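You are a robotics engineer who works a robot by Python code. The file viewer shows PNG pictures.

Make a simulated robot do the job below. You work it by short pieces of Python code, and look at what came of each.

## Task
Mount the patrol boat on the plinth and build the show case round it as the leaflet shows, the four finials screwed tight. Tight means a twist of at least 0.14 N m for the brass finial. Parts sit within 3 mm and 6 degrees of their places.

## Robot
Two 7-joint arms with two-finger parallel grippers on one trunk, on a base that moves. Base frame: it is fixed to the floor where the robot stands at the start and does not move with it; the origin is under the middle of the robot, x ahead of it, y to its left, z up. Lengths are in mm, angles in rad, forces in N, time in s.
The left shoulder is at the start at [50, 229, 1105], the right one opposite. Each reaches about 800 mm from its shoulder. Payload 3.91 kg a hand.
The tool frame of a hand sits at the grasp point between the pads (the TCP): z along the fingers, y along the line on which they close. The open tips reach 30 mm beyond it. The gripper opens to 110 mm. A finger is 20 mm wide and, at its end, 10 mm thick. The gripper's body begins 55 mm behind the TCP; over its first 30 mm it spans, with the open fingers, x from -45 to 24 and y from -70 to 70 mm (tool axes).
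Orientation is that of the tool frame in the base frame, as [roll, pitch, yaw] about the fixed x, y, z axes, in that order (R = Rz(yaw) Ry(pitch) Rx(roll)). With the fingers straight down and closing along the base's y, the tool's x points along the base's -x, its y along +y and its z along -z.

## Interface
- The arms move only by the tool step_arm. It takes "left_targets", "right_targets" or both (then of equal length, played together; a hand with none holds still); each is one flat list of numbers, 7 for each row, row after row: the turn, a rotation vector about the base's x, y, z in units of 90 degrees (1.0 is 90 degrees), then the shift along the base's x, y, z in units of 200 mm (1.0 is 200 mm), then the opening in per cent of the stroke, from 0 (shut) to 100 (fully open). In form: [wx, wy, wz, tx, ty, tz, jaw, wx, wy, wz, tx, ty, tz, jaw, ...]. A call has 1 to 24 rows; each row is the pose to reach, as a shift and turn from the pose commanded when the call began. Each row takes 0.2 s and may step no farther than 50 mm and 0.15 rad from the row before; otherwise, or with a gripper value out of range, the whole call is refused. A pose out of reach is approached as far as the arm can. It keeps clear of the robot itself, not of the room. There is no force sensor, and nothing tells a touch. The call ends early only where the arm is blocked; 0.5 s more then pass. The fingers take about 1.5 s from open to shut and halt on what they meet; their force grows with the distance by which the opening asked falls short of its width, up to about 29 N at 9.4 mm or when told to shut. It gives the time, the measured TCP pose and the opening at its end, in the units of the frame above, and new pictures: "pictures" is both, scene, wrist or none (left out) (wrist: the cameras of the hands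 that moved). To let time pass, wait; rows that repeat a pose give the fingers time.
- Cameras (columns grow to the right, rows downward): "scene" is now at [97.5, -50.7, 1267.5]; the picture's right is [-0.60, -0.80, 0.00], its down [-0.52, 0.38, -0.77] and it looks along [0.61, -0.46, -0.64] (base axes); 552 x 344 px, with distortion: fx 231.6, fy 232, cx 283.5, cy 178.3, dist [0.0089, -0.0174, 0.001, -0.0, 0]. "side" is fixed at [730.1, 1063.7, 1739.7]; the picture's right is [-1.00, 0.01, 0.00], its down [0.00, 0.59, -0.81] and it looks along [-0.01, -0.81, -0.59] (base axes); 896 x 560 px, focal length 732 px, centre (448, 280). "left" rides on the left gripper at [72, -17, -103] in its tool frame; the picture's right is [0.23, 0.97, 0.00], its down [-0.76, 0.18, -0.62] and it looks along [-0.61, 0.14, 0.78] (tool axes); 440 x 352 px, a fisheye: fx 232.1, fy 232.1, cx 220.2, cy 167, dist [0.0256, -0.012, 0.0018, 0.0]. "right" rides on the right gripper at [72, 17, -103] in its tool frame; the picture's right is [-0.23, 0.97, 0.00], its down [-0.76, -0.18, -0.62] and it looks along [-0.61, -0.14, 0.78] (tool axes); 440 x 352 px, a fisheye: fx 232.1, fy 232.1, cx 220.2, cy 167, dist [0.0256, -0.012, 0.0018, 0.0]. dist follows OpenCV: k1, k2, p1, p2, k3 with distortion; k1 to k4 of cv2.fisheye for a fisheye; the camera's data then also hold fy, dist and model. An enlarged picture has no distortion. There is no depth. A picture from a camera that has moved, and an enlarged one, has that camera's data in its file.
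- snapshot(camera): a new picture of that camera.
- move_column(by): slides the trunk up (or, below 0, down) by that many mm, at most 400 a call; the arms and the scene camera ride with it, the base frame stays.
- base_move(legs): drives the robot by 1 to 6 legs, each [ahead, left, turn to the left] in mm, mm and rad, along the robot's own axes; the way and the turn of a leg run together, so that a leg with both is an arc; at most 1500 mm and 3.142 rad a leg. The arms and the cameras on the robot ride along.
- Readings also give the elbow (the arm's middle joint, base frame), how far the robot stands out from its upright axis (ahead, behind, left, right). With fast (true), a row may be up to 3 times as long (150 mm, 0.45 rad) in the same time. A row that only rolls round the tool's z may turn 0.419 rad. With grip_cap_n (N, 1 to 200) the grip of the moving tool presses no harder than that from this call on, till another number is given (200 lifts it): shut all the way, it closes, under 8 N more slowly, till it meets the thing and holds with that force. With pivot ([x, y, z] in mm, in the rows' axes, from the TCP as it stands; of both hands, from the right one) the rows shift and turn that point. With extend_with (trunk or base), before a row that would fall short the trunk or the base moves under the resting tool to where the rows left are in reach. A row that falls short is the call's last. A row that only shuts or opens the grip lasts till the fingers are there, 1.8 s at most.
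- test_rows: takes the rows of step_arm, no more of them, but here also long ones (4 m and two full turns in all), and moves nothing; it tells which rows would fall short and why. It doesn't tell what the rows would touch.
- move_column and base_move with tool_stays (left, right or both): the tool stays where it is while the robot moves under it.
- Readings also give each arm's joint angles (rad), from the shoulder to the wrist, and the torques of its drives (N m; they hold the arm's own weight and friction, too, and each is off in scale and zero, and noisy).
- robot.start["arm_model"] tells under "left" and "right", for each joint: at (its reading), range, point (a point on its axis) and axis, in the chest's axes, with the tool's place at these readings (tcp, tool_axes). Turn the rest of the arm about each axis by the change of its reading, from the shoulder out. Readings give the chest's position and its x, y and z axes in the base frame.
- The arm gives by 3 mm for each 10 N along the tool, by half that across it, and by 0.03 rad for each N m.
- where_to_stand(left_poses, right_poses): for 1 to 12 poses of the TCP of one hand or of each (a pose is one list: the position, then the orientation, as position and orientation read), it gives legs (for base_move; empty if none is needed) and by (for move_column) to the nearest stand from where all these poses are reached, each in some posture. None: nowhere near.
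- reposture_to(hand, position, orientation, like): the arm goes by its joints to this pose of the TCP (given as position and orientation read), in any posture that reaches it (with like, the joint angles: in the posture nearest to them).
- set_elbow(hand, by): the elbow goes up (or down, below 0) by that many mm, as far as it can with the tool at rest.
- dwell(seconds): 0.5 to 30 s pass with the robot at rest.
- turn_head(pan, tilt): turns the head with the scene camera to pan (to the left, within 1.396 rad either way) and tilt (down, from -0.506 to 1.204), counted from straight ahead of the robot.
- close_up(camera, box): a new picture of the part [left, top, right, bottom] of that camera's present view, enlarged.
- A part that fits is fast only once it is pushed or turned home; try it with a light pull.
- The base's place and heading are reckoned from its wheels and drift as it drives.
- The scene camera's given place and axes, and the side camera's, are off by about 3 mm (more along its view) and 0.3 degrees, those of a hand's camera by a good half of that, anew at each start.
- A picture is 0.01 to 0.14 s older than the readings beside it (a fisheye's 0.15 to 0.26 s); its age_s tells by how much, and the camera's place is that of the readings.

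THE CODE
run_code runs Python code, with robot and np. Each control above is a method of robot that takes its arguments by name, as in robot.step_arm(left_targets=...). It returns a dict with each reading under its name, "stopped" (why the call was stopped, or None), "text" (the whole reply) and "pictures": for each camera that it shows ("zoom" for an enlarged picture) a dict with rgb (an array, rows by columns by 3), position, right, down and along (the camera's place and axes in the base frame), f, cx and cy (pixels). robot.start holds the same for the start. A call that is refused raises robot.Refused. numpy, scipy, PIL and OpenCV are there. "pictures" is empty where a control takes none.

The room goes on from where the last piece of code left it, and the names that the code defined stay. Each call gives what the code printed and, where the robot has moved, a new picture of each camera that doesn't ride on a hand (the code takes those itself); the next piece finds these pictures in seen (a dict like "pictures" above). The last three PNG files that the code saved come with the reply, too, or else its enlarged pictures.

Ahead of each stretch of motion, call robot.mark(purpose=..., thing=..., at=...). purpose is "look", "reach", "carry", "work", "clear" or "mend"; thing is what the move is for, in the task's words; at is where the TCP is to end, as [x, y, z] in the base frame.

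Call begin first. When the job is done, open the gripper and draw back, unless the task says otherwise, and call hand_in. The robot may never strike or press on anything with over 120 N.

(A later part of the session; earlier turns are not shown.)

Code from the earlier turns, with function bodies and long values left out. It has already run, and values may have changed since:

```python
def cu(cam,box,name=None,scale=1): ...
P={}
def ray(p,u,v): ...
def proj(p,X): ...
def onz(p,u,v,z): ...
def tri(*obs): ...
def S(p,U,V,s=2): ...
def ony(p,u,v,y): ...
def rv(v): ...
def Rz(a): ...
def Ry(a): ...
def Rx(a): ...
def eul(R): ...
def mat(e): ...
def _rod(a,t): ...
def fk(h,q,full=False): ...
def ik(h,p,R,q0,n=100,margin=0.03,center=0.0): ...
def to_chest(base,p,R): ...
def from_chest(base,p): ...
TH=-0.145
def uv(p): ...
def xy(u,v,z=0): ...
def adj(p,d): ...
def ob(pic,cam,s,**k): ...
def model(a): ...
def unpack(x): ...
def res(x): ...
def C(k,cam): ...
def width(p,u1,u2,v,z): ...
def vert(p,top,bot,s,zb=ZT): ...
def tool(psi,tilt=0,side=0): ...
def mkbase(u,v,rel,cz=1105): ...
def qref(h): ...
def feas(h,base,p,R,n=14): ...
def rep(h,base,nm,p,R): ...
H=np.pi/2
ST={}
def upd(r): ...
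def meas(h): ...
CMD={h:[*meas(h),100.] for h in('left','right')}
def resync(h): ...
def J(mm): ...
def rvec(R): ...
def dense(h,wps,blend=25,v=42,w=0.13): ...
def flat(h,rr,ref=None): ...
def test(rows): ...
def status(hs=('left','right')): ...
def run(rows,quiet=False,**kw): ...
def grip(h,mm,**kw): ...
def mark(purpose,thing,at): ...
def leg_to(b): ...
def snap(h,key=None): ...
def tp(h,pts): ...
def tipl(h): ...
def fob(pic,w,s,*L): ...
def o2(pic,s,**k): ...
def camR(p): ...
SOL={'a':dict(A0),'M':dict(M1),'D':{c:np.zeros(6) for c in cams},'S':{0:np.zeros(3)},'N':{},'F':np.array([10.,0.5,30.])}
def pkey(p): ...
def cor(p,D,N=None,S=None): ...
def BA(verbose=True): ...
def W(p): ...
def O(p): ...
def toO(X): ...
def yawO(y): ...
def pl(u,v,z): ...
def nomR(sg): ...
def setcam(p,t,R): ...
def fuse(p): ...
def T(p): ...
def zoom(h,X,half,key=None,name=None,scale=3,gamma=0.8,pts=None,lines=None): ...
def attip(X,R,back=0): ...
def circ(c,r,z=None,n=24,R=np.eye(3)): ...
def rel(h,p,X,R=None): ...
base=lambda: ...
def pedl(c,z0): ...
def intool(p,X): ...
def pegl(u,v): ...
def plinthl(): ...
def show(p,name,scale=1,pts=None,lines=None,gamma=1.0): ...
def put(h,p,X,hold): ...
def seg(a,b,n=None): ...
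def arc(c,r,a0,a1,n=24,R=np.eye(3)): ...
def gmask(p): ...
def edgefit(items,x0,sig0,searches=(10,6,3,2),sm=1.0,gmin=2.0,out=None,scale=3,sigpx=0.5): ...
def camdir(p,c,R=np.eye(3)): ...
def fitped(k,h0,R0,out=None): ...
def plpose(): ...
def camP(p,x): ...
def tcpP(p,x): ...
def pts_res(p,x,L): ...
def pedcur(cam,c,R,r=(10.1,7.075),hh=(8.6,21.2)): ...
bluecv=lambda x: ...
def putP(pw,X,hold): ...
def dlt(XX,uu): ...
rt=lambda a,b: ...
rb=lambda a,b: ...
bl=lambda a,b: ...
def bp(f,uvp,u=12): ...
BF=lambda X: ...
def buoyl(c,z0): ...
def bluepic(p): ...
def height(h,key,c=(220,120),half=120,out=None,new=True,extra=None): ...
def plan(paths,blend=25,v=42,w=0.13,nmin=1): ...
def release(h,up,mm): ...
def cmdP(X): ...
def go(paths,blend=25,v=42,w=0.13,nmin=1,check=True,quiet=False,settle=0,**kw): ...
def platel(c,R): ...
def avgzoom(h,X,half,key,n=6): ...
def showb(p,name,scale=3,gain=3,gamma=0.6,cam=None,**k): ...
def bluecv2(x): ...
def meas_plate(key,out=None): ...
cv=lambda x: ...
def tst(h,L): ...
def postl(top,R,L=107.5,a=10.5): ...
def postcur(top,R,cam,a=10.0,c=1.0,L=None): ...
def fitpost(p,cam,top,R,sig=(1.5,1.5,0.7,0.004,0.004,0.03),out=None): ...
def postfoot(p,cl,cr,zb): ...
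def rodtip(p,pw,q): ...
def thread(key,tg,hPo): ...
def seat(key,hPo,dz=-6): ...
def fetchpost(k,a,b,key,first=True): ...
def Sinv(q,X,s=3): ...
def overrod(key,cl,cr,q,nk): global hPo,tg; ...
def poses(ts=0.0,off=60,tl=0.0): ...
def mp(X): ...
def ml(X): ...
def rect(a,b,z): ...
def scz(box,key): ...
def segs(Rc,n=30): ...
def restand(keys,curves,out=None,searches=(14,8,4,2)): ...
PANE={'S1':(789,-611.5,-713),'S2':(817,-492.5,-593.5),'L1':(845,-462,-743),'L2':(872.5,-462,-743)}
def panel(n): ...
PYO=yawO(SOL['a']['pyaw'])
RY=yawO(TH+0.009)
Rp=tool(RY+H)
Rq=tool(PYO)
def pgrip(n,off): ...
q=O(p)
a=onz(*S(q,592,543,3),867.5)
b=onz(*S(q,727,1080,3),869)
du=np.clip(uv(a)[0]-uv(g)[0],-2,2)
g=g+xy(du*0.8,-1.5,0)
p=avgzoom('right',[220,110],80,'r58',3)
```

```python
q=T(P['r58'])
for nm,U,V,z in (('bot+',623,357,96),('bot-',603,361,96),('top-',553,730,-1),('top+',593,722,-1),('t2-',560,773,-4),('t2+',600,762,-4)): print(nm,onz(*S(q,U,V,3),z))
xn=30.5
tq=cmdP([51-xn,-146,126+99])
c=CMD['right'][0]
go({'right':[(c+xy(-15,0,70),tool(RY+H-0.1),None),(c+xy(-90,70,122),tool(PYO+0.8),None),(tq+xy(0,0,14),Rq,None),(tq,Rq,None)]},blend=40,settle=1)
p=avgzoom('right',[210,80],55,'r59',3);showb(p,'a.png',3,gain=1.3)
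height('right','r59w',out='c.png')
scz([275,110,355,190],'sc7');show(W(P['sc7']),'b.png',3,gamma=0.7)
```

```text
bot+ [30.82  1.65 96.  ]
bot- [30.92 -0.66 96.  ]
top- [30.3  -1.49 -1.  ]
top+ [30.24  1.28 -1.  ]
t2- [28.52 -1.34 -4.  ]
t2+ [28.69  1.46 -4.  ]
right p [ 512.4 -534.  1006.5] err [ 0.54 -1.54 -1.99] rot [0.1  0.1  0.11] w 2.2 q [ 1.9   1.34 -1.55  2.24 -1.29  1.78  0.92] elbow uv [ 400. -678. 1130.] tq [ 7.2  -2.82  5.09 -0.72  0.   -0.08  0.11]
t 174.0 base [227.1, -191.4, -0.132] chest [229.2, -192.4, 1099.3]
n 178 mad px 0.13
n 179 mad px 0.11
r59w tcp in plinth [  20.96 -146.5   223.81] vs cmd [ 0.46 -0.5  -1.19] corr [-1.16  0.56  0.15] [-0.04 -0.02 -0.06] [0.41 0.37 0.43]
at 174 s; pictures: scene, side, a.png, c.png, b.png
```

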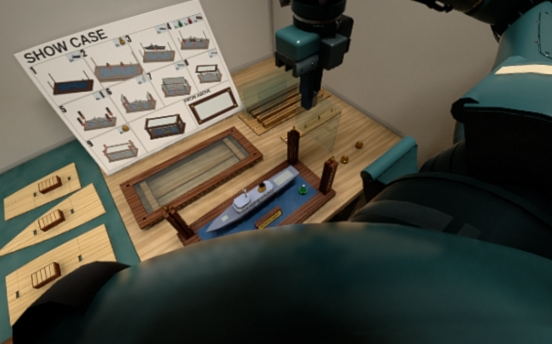

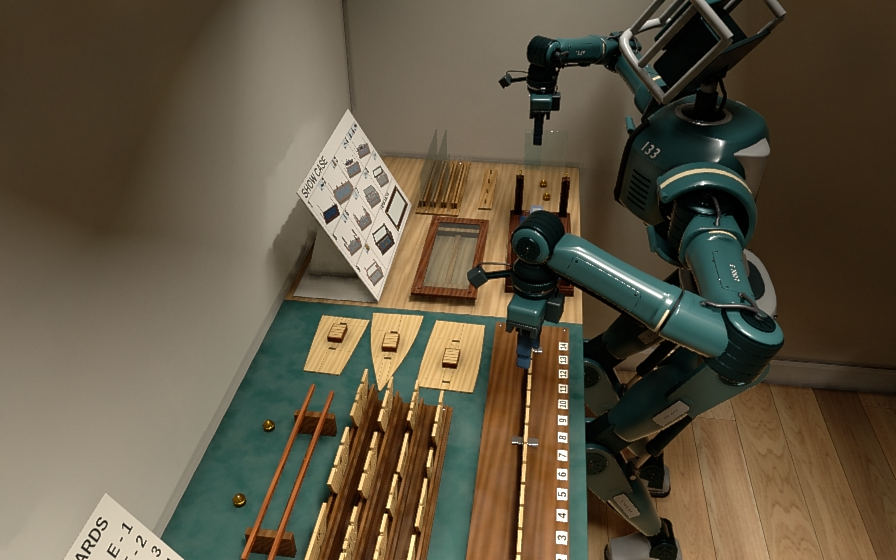

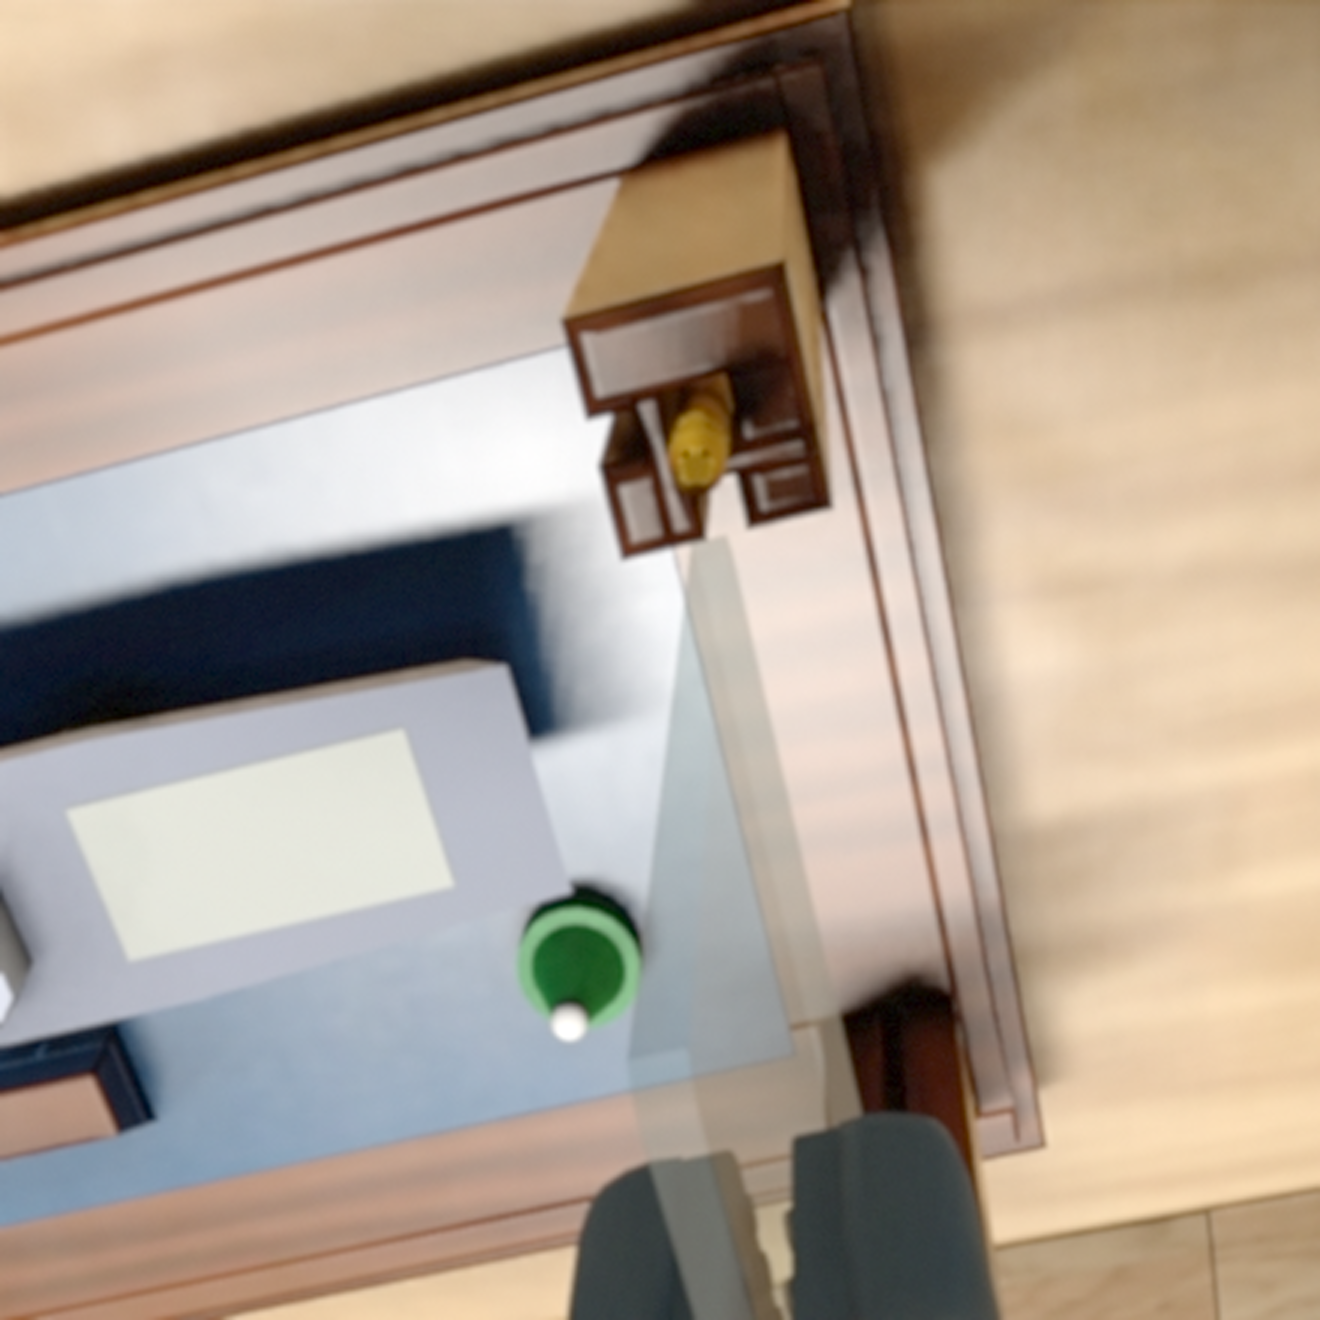

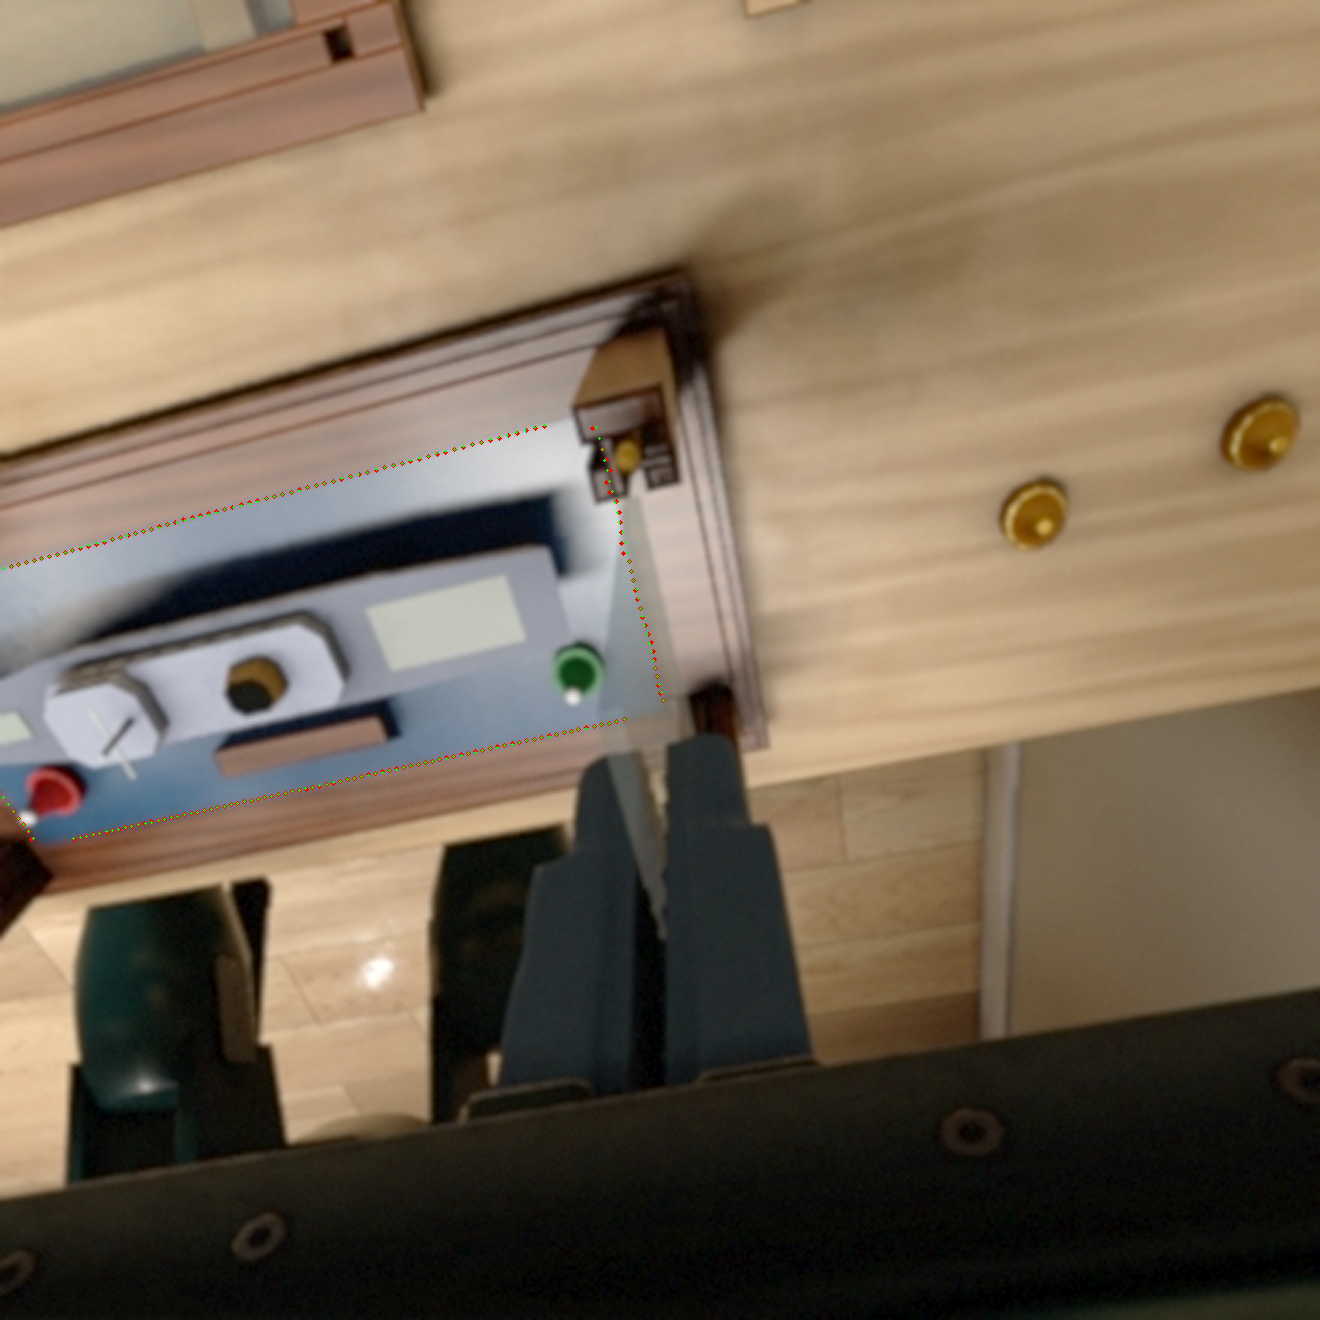

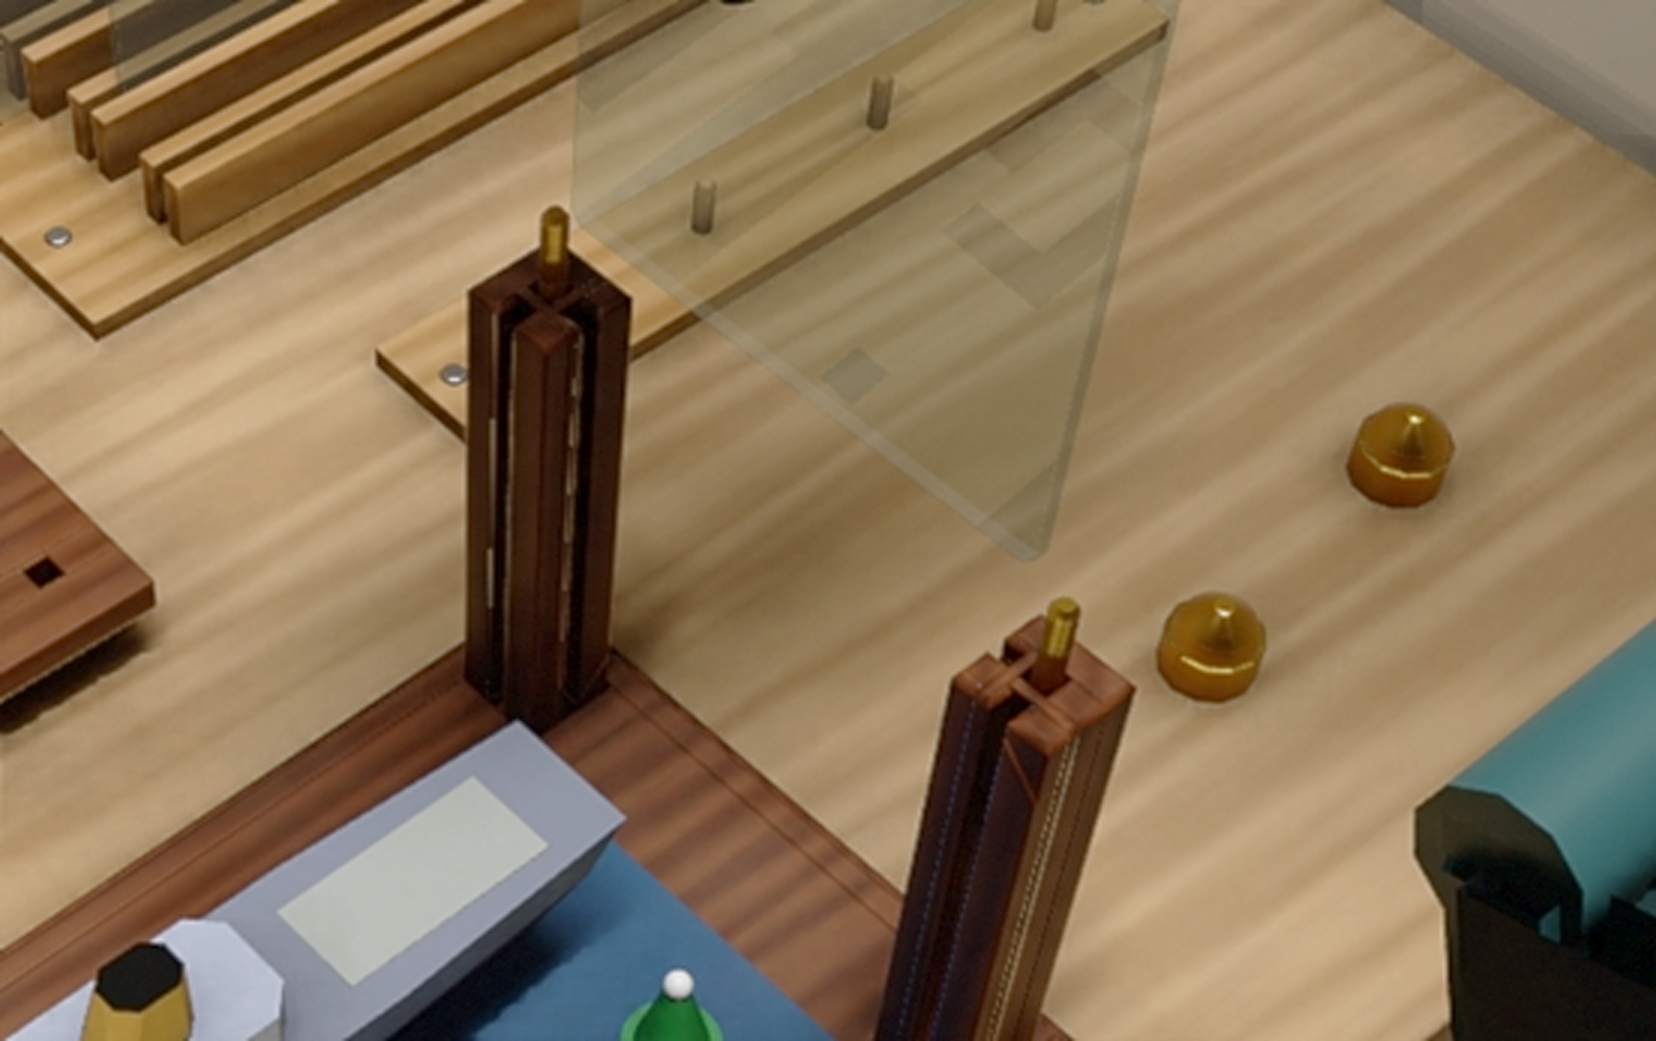

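```python
p=P['r59'];x=P['r59w']['x'];q=camP(p,x);t,R=tcpP(p,x)
for z in (103,104,105):
    C=[onz(*S(q,U,V,3),z) for U,V in ((563,320),(782,262),(830,504),(623,558),(703,535),(748,525),(588,415),(601,466))]
    print(z,np.array(C)[:,:2].round(2).tolist())
qt=T(p)
for U,V,z in ((725,537,96),(703,541,96),(846,1025,99),(790,790,99),(630,1062,-1),(688,1050,-1)): 
    X=onz(*S(qt,U,V,3),z);print(X,t+R@X)
print(np.degrees(rvec(R@np.diag([1,-1,-1.]))))
# head view
def scP(p):
    c,Rr=plpose();q=O(p);q=dict(q);q['position']=Rr.T@(q['position']-c)
    for k in('right','down','along'): q[k]=Rr.T@np.array(q[k])
    return q
qs=scP(P['sc7'])
def onv(p,u,v,val,ax=1):
    o,d=ray(p,u,v) if len(ray(p,u,v))==2 else (p['position'],ray(p,u,v));return o+d*(val-o[ax])/d[ax]
print('rods',onz(*S(qs,555,212,3),120.3),onz(*S(qs,1065,603,3),120.3))
for U,V in ((574,205),(580,221),(1028,562),(1045,545)): print(U,V,onv(*S(qs,U,V,3),-146.5+(1.5 if U<1040 else -1.5)))
```

```text
103 [[66.04, -136.6], [66.03, -155.96], [46.68, -155.95], [46.49, -136.56], [46.74, -144.16], [46.64, -148.34], [58.49, -136.68], [54.3, -136.68]]
104 [[66.17, -136.72], [66.16, -155.99], [46.89, -155.98], [46.71, -136.68], [46.96, -144.24], [46.85, -148.4], [58.66, -136.79], [54.48, -136.8]]
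105 [[66.3, -136.83], [66.29, -156.02], [47.11, -156.01], [46.93, -136.79], [47.17, -144.32], [47.07, -148.47], [58.82, -136.91], [54.67, -136.91]]
[30.78  1.49 96.  ] [  51.54 -147.89  127.75]
[30.89 -0.32 96.  ] [  51.65 -146.08  127.75]
[-13.39   2.14  99.  ] [   7.37 -148.61  124.84]
[ 8.95  1.89 99.  ] [  29.7  -148.32  124.8 ]
[30.17 -1.45 -1.  ] [  51.13 -144.99  224.75]
[30.14  1.41 -1.  ] [  51.1  -147.86  224.75]
[0.03 0.12 0.09]
rods [  57.15 -146.55  120.3 ] [ -54.85 -146.75  120.3 ]
574 205 [  51.17 -145.    126.74]
580 221 [  49.61 -145.    124.41]
1028 562 [ -48.1  -145.    124.92]
1045 545 [ -48.34 -148.    126.65]
at 174 s; pictures: none, as the robot has not moved
```

```python
def edgeline(p,zb,x0,x1,y0=1.7,out=None,sr=(4,2),gmin=1.0):
    q=T(p);f=lambda x:[seg([x0,x[0]+x[1]*x0,zb],[x1,x[0]+x[1]*x1,zb],40)]
    x,sd=edgefit([(p,lambda x:q,f,False)],[y0,0],[1,0.02],searches=sr,gmin=gmin,out=[out] if out else None);print('edge y0 %.2f slope %.2f deg'%(x[0],np.degrees(x[1])),sd);return x
edgeline(P['r59'],99,-12,27,out='a.png');edgeline(P['r58'],99,-25,27,out='b.png')
p=avgzoom('right',[210,65],28,'r59b',6);showb(p,'c.png',3,gain=1.0,gamma=0.8)
```

```text
n 39 mad px 0.02
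edge y0 1.61 slope -0.13 deg [0.03 0.  ]
n 40 mad px 0.01
edge y0 2.26 slope -0.16 deg [0.03 0.  ]
at 174 s; pictures: a.png, b.png, c.png
```

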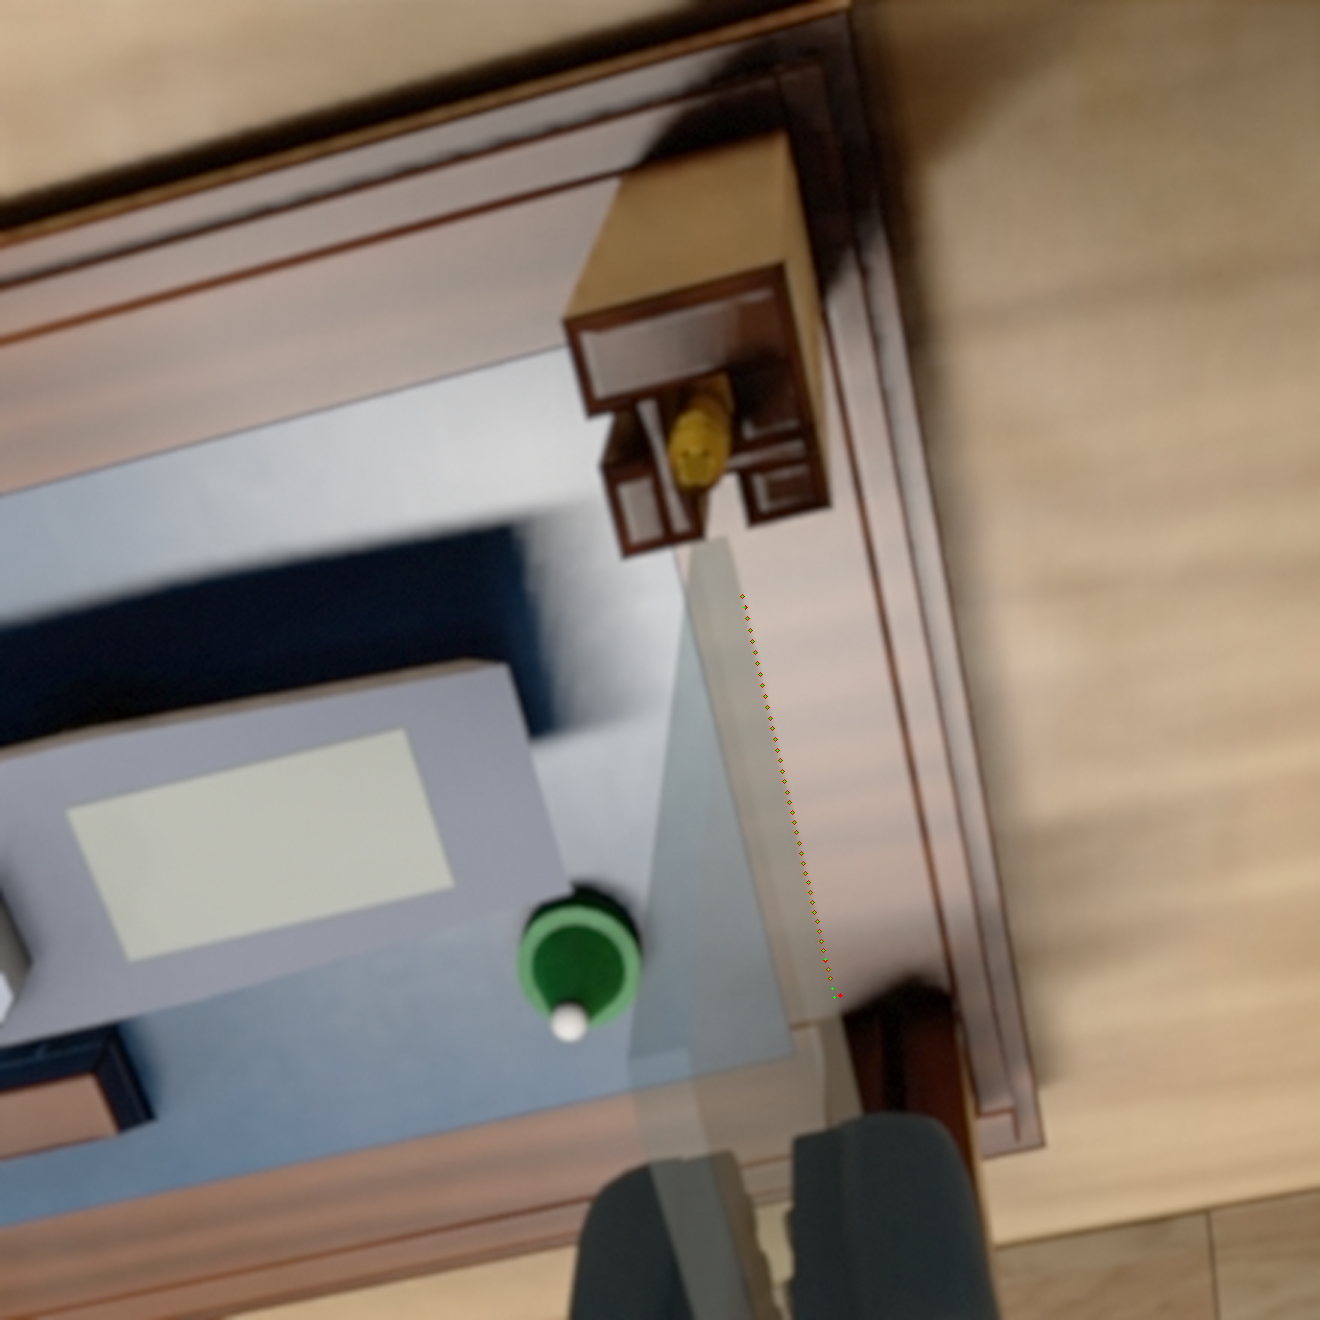

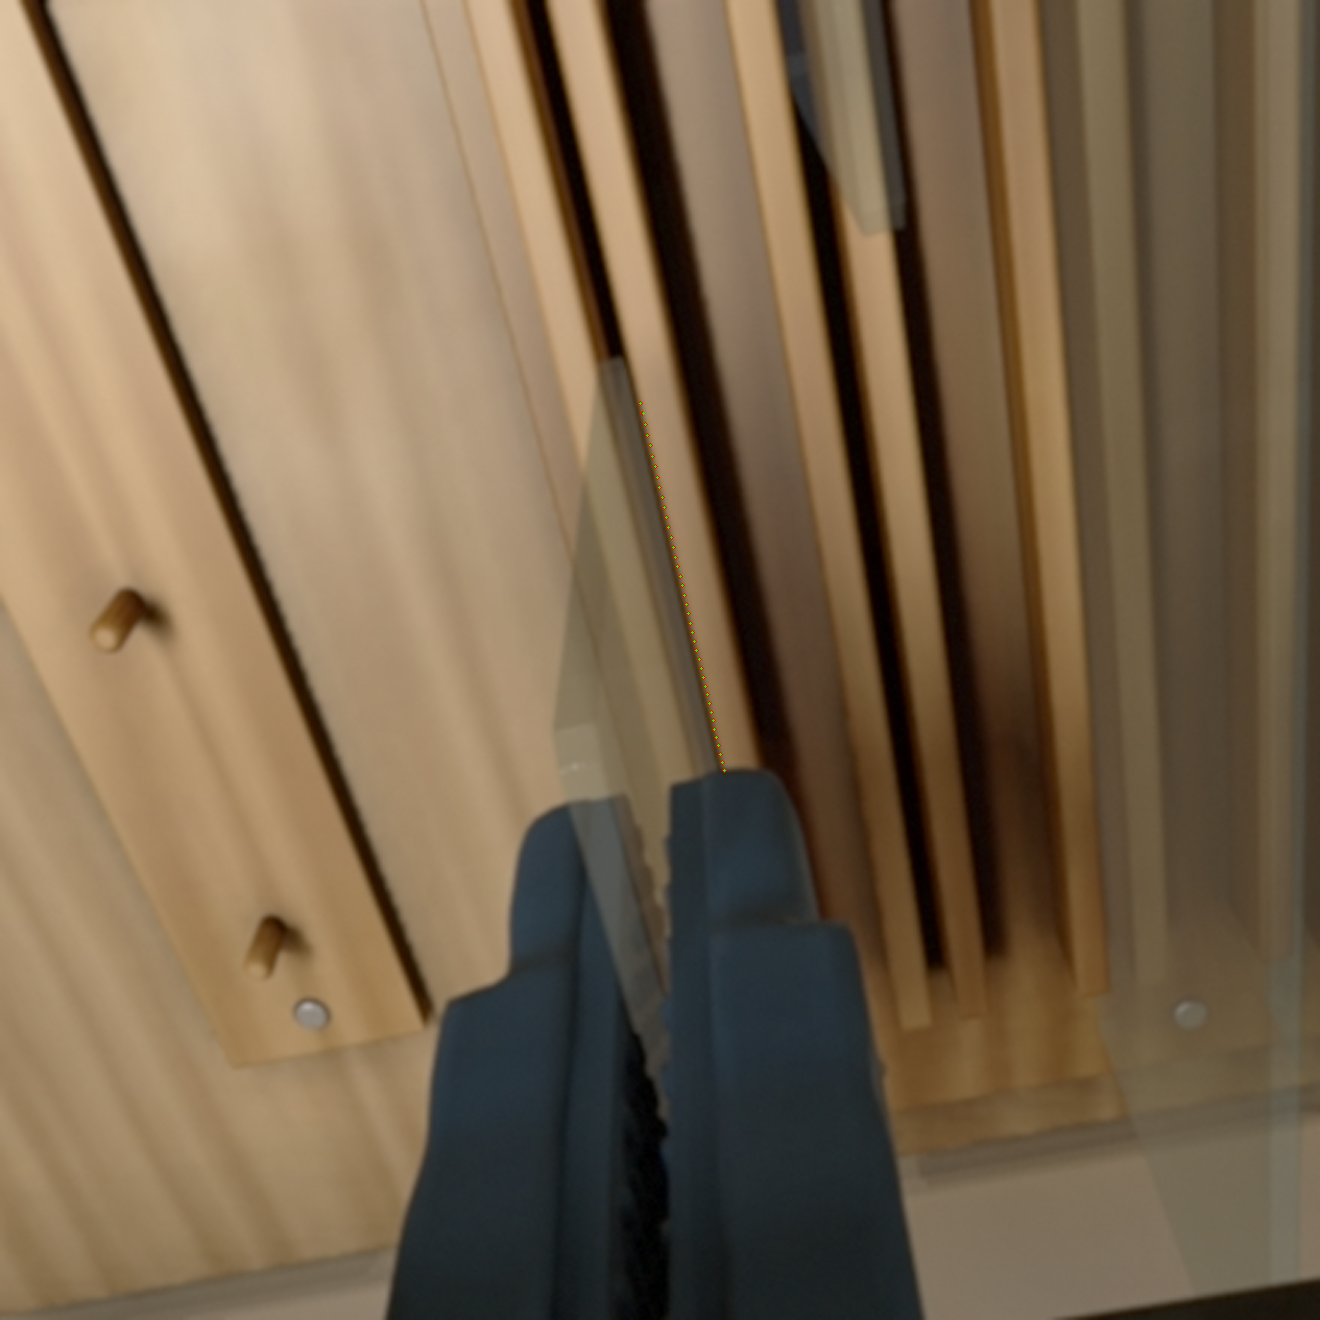

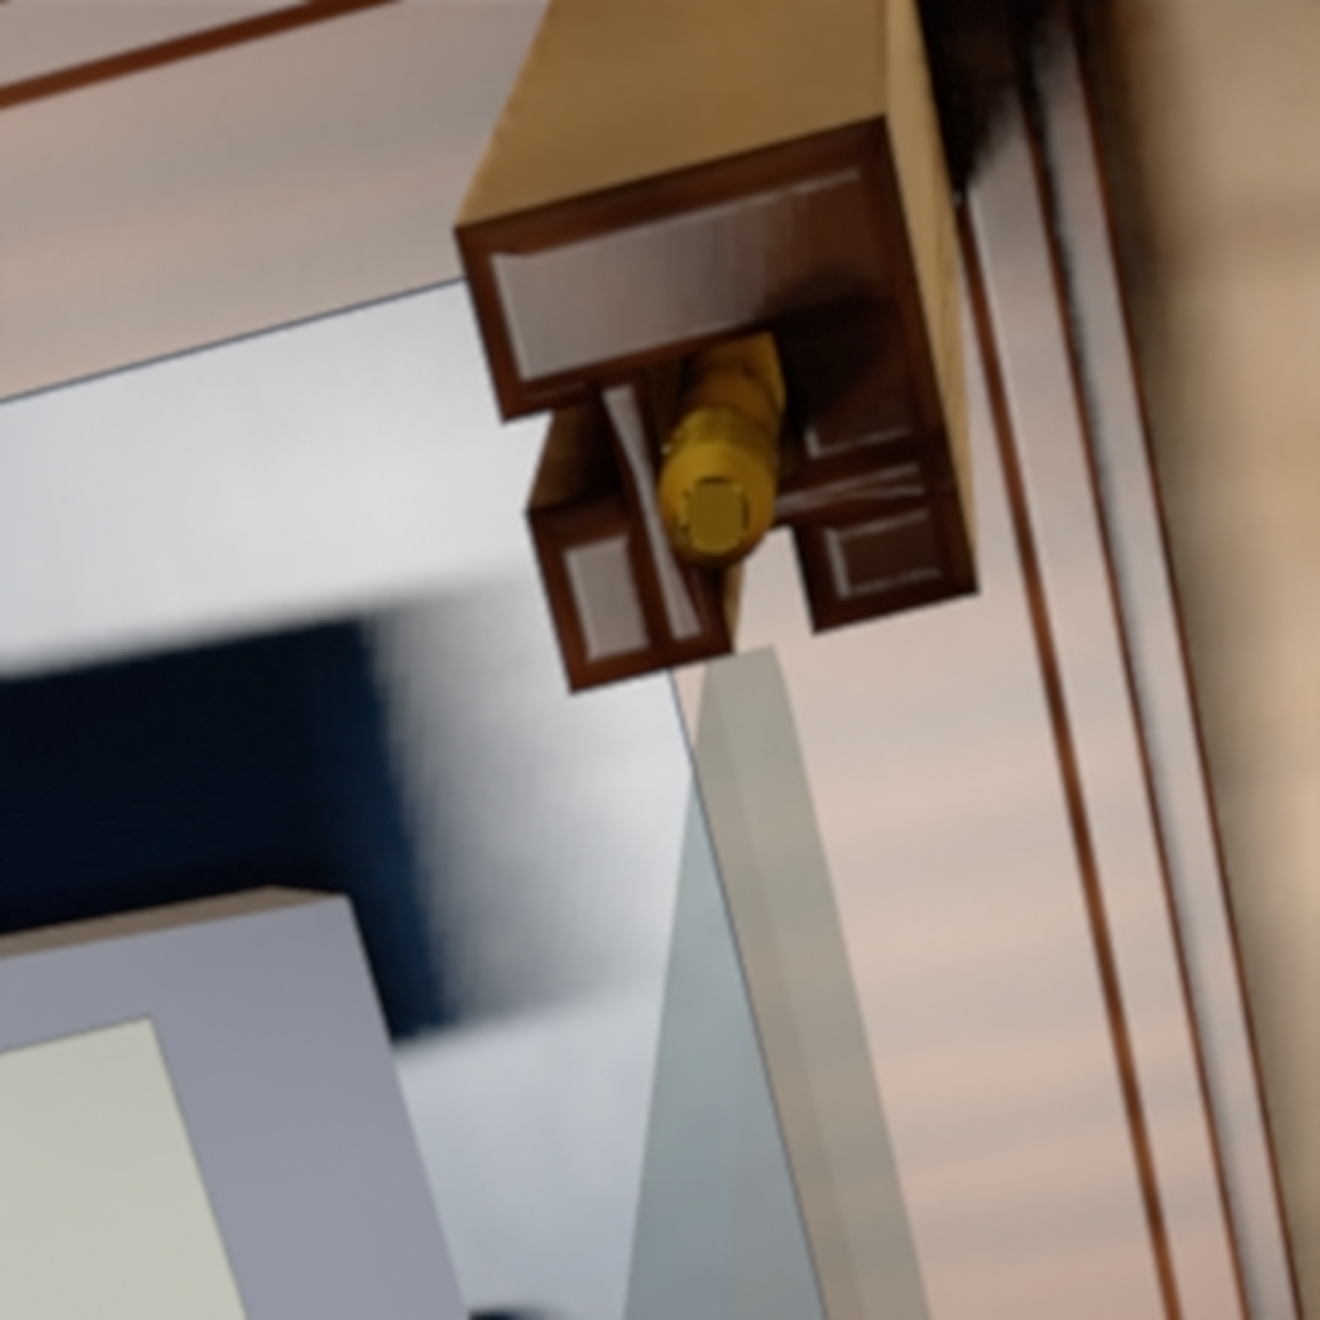

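```python
p=P['r59b'];q=camP(p,P['r59w']['x']);q['position']=camP(P['r59w'],P['r59w']['x'])['position']
pts=((455,230),(884,115),(979,592),(571,695),(735,653),(815,634),(793,527),(503,421),(527,512))
for z in (100,104,108):
    C=np.array([onz(*S(q,U,V,3),z) for U,V in pts]);print(z,C[:,:2].round(2).tolist(),np.linalg.norm(C[1]-C[0]).round(2),np.linalg.norm(C[2]-C[1]).round(2))
print(tri(S(q,455,230,3),S(qs,468,291,3)),tri(S(q,979,592,3),S(qs,632,297,3)),tri(S(q,714,512,3),S(qs,555,212,3)))
qt=T(p);print(onz(*S(qt,708,660,3),96),onz(*S(qt,773,646,3),96),t)
```

```text
100 [[65.65, -136.15], [65.68, -156.04], [45.68, -156.06], [45.63, -136.05], [45.68, -144.17], [45.63, -148.08], [50.37, -148.15], [57.71, -136.13], [53.78, -136.17]] 19.89 20.01
104 [[66.17, -136.62], [66.2, -156.16], [46.55, -156.17], [46.5, -136.52], [46.55, -144.49], [46.51, -148.33], [51.16, -148.4], [58.37, -136.59], [54.51, -136.63]] 19.54 19.66
108 [[66.69, -137.08], [66.72, -156.27], [47.42, -156.29], [47.38, -136.98], [47.42, -144.81], [47.38, -148.59], [51.94, -148.66], [59.03, -137.06], [55.24, -137.1]] 19.19 19.3
(array([  66.25, -136.19,  102.73]), [0.37, 0.37]) (array([  46.66, -155.82,  103.22]), [0.43, 0.43]) (array([  56.13, -146.09,  121.29]), [0.38, 0.38])
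[30.95 -1.16 96.  ] [30.87  1.63 96.  ] [  20.96 -146.5   223.81]
at 174 s; pictures: none, as the robot has not moved
```

```python
def alignP(pw,tcp_target,yaw_target=0.0):
    "command that puts the TCP at tcp_target (plinth frame) with tool x at yaw_target"
    t,R=tcpP(pw,pw['x']);Rw=plpose()[1];Rt=tool(yaw_target)
    return pw['cmd'][0]+Rw@(np.array(tcp_target,float)-t),Rw@Rt@R.T@Rw.T@pw['cmd'][1]
c,Rc=alignP(P['r59w'],[19.2,-146.0,204.5],np.radians(-0.13))
mark('carry','short pane',cmdP([19.2,-146,99]))
go({'right':[(c+[0,0,12],Rc,None,8),(c,Rc,None,8)]},blend=3,settle=1)
t,R=height('right','r60w');print(np.degrees(rvec(R@np.diag([1,-1,-1.]))),'near',t+R@[30.9,0.23,99],'far',t+R@[-69.1,0.45,99])
p=avgzoom('right',[210,65],28,'r60b',4);showb(p,'c.png',2,gain=1.0,gamma=0.8)
scz([310,140,350,180],'sc8');show(W(P['sc8']),'b.png',2,gamma=0.7)
```

```text
right p [ 510.1 -534.   988.9] err [-0.07 -2.23 -0.27] rot [-0.23  0.03 -0.07] w 2.2 q [ 1.86  1.35 -1.57  2.27 -1.35  1.74  0.93] elbow uv [ 397. -682. 1122.] tq [ 7.22 -2.57  5.12 -0.68  0.09 -0.05  0.07]
t 175.0 base [227.1, -191.4, -0.132] chest [229.2, -192.4, 1099.3]
n 163 mad px 0.12
n 159 mad px 0.11
r60w tcp in plinth [  19.71 -146.46  205.57] vs cmd [ 0.96 -0.96 -0.11] corr [-0.48  0.97  0.1 ] [-0.09 -0.01  0.  ] [0.38 0.38 0.44]
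[-0.38 -0.16 -0.33] near [  50.87 -147.53  106.66] far [ -49.13 -147.18  106.39]
at 175 s; pictures: scene, side, c.png, b.png
```

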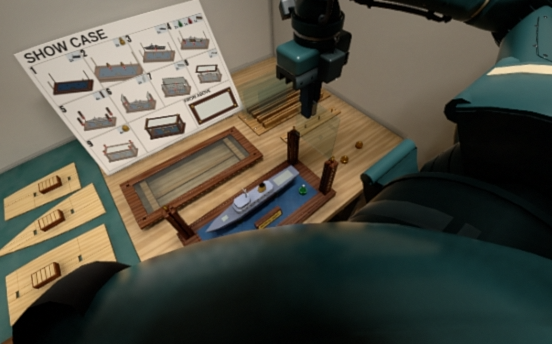

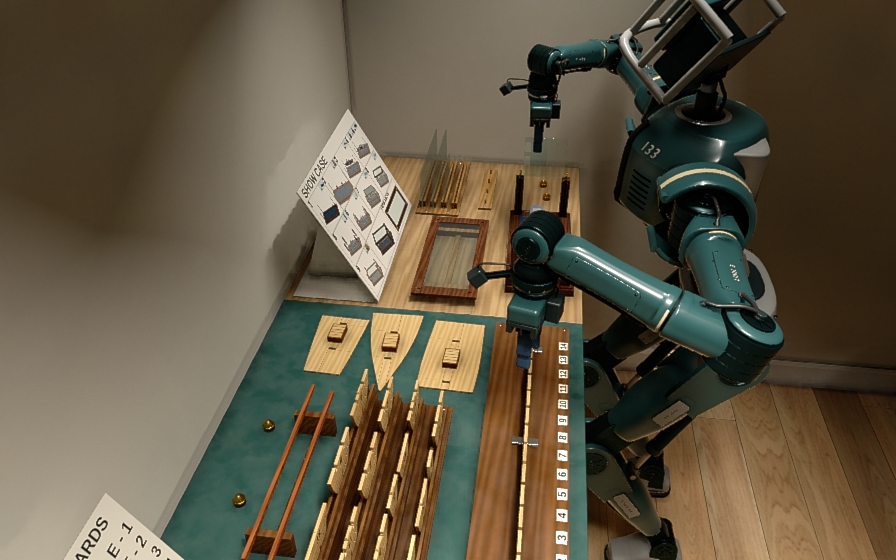

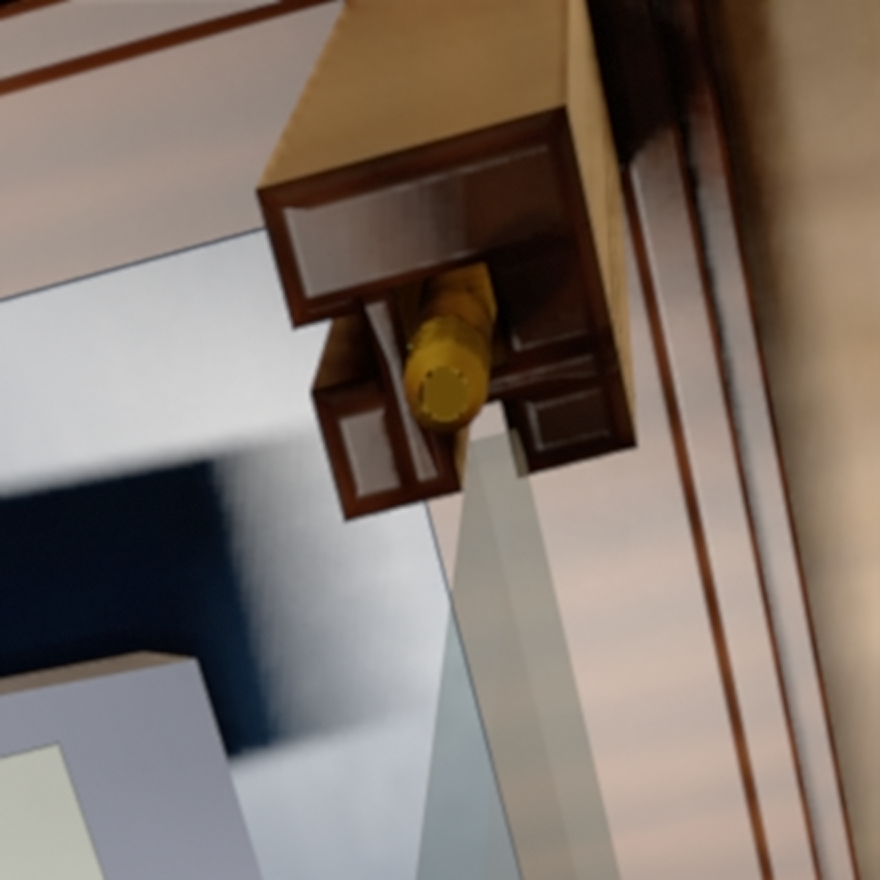

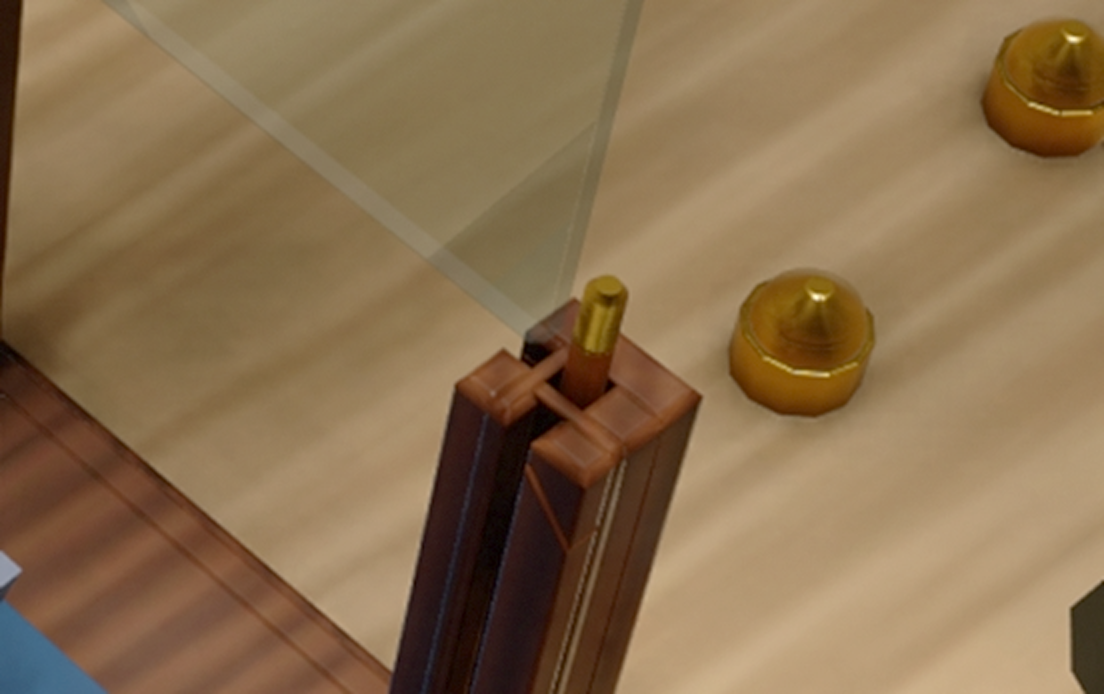

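```python
def nudge(h,d,speed=3,R=None,settle=1,quiet=True):
    return go({h:[(CMD[h][0]+plpose()[1]@np.array(d,float),R,None,speed)]},settle=settle,quiet=quiet)
def panechk(key,near,far,zc=(210,65),box=None):
    t,R=height('right',key+'w');print(np.degrees(rvec(R@tool(round(np.arctan2(R[1,0],R[0,0])/H)*H).T)),'near',t+R@near,'far',t+R@far)
    p=avgzoom('right',list(zc),28,key+'b',4);showb(p,'c.png',2,gain=1.0,gamma=0.8)
    if box: scz(box,key+'s');show(W(P[key+'s']),'b.png',2,gamma=0.7)
    return t,R
near=np.array([30.9,0.23,99]);far=np.array([-69.1,0.45,99])
nudge('right',[-0.7,1.15,-2.2])
t,R=panechk('r61',near,far,box=[310,140,350,180])
```

```text
n 162 mad px 0.11
n 162 mad px 0.11
r61w tcp in plinth [  18.17 -145.46  202.07] vs cmd [ 0.13 -1.11 -1.42] corr [-0.42  0.71 -0.11] [-0.06  0.    0.01] [0.38 0.36 0.43]
[-0.36 -0.22 -0.29] near [  49.45 -146.46  103.19] far [ -50.55 -146.18  102.8 ]
at 176 s; pictures: scene, side, c.png, b.png
```

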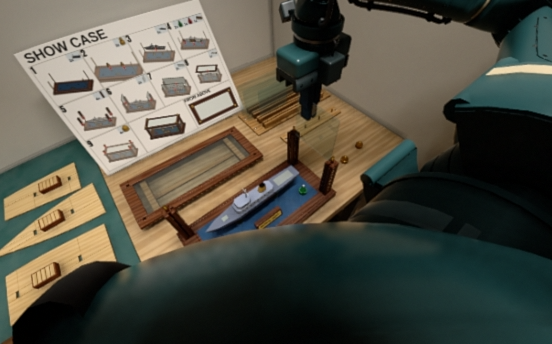

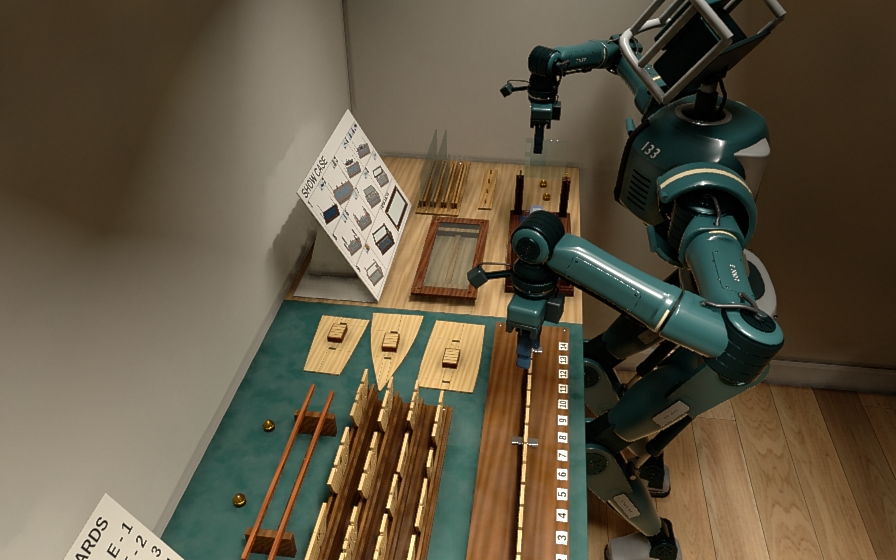

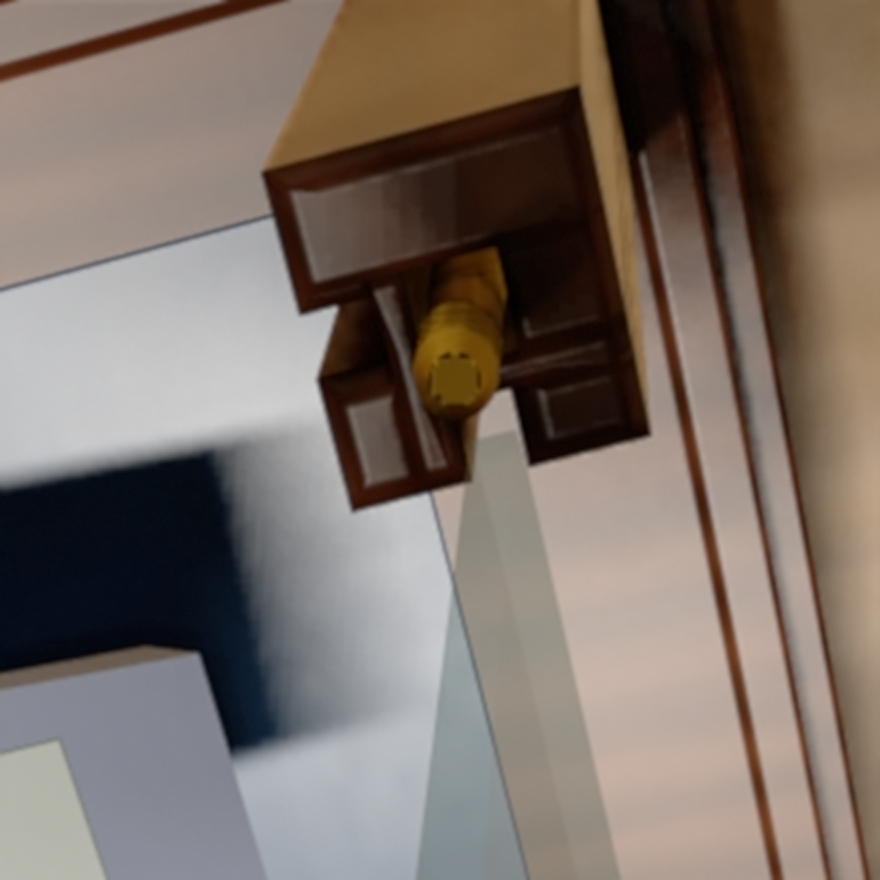

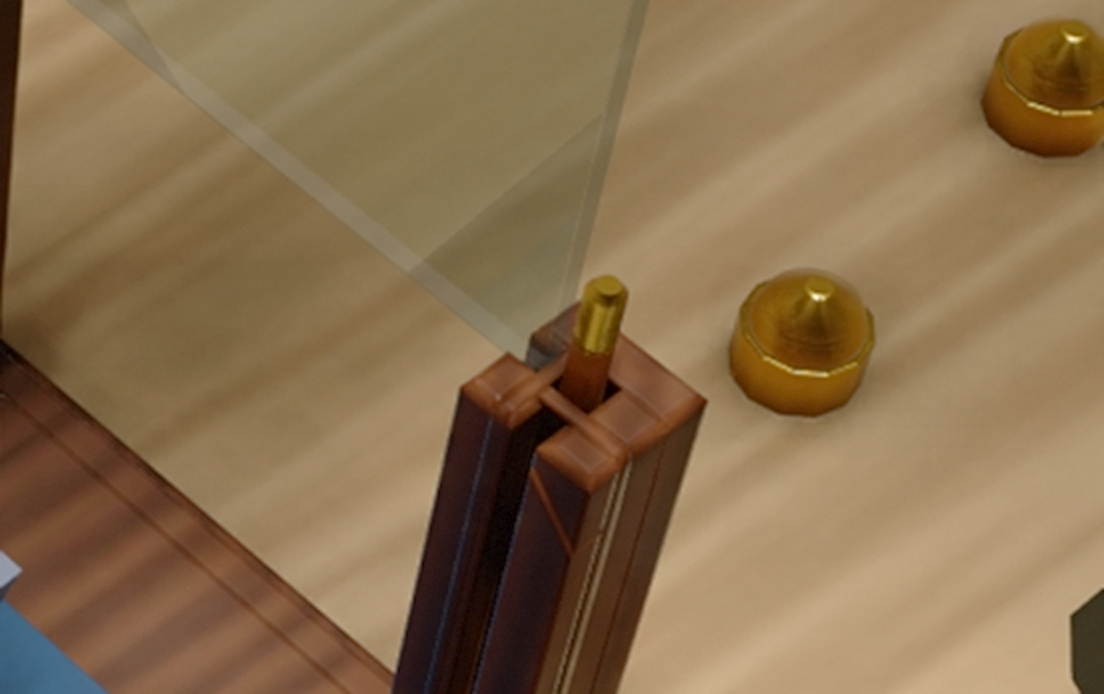

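```python
mark('work','short pane',cmdP([19.2,-146,99]))
nudge('right',[0.7,0.25,-7],3,settle=0,quiet=False)
t,R=panechk('r62',near,far,box=[310,140,350,180])
```

```text
right p [ 509.8 -531.8  978.6] err [-0.52 -1.42 -1.37] rot [-0.04  0.18  0.1 ] w 2.2 q [ 1.84  1.36 -1.59  2.28 -1.37  1.72  0.93] elbow uv [ 397. -682. 1121.] tq [ 7.08 -2.39  5.13 -0.42  0.17 -0.18  0.11]
t 176.9 base [227.1, -191.4, -0.132] chest [229.2, -192.4, 1099.3]
n 160 mad px 0.13
n 162 mad px 0.11
r62w tcp in plinth [  18.57 -144.62  195.79] vs cmd [-0.17 -0.52 -0.7 ] corr [-0.21  0.79 -0.2 ] [-0.1  -0.01 -0.05] [0.37 0.36 0.42]
[-0.2   0.06 -0.17] near [  49.35 -145.29   96.76] far [ -50.65 -145.21   96.87]
at 177 s; pictures: scene, side, c.png, b.png
```

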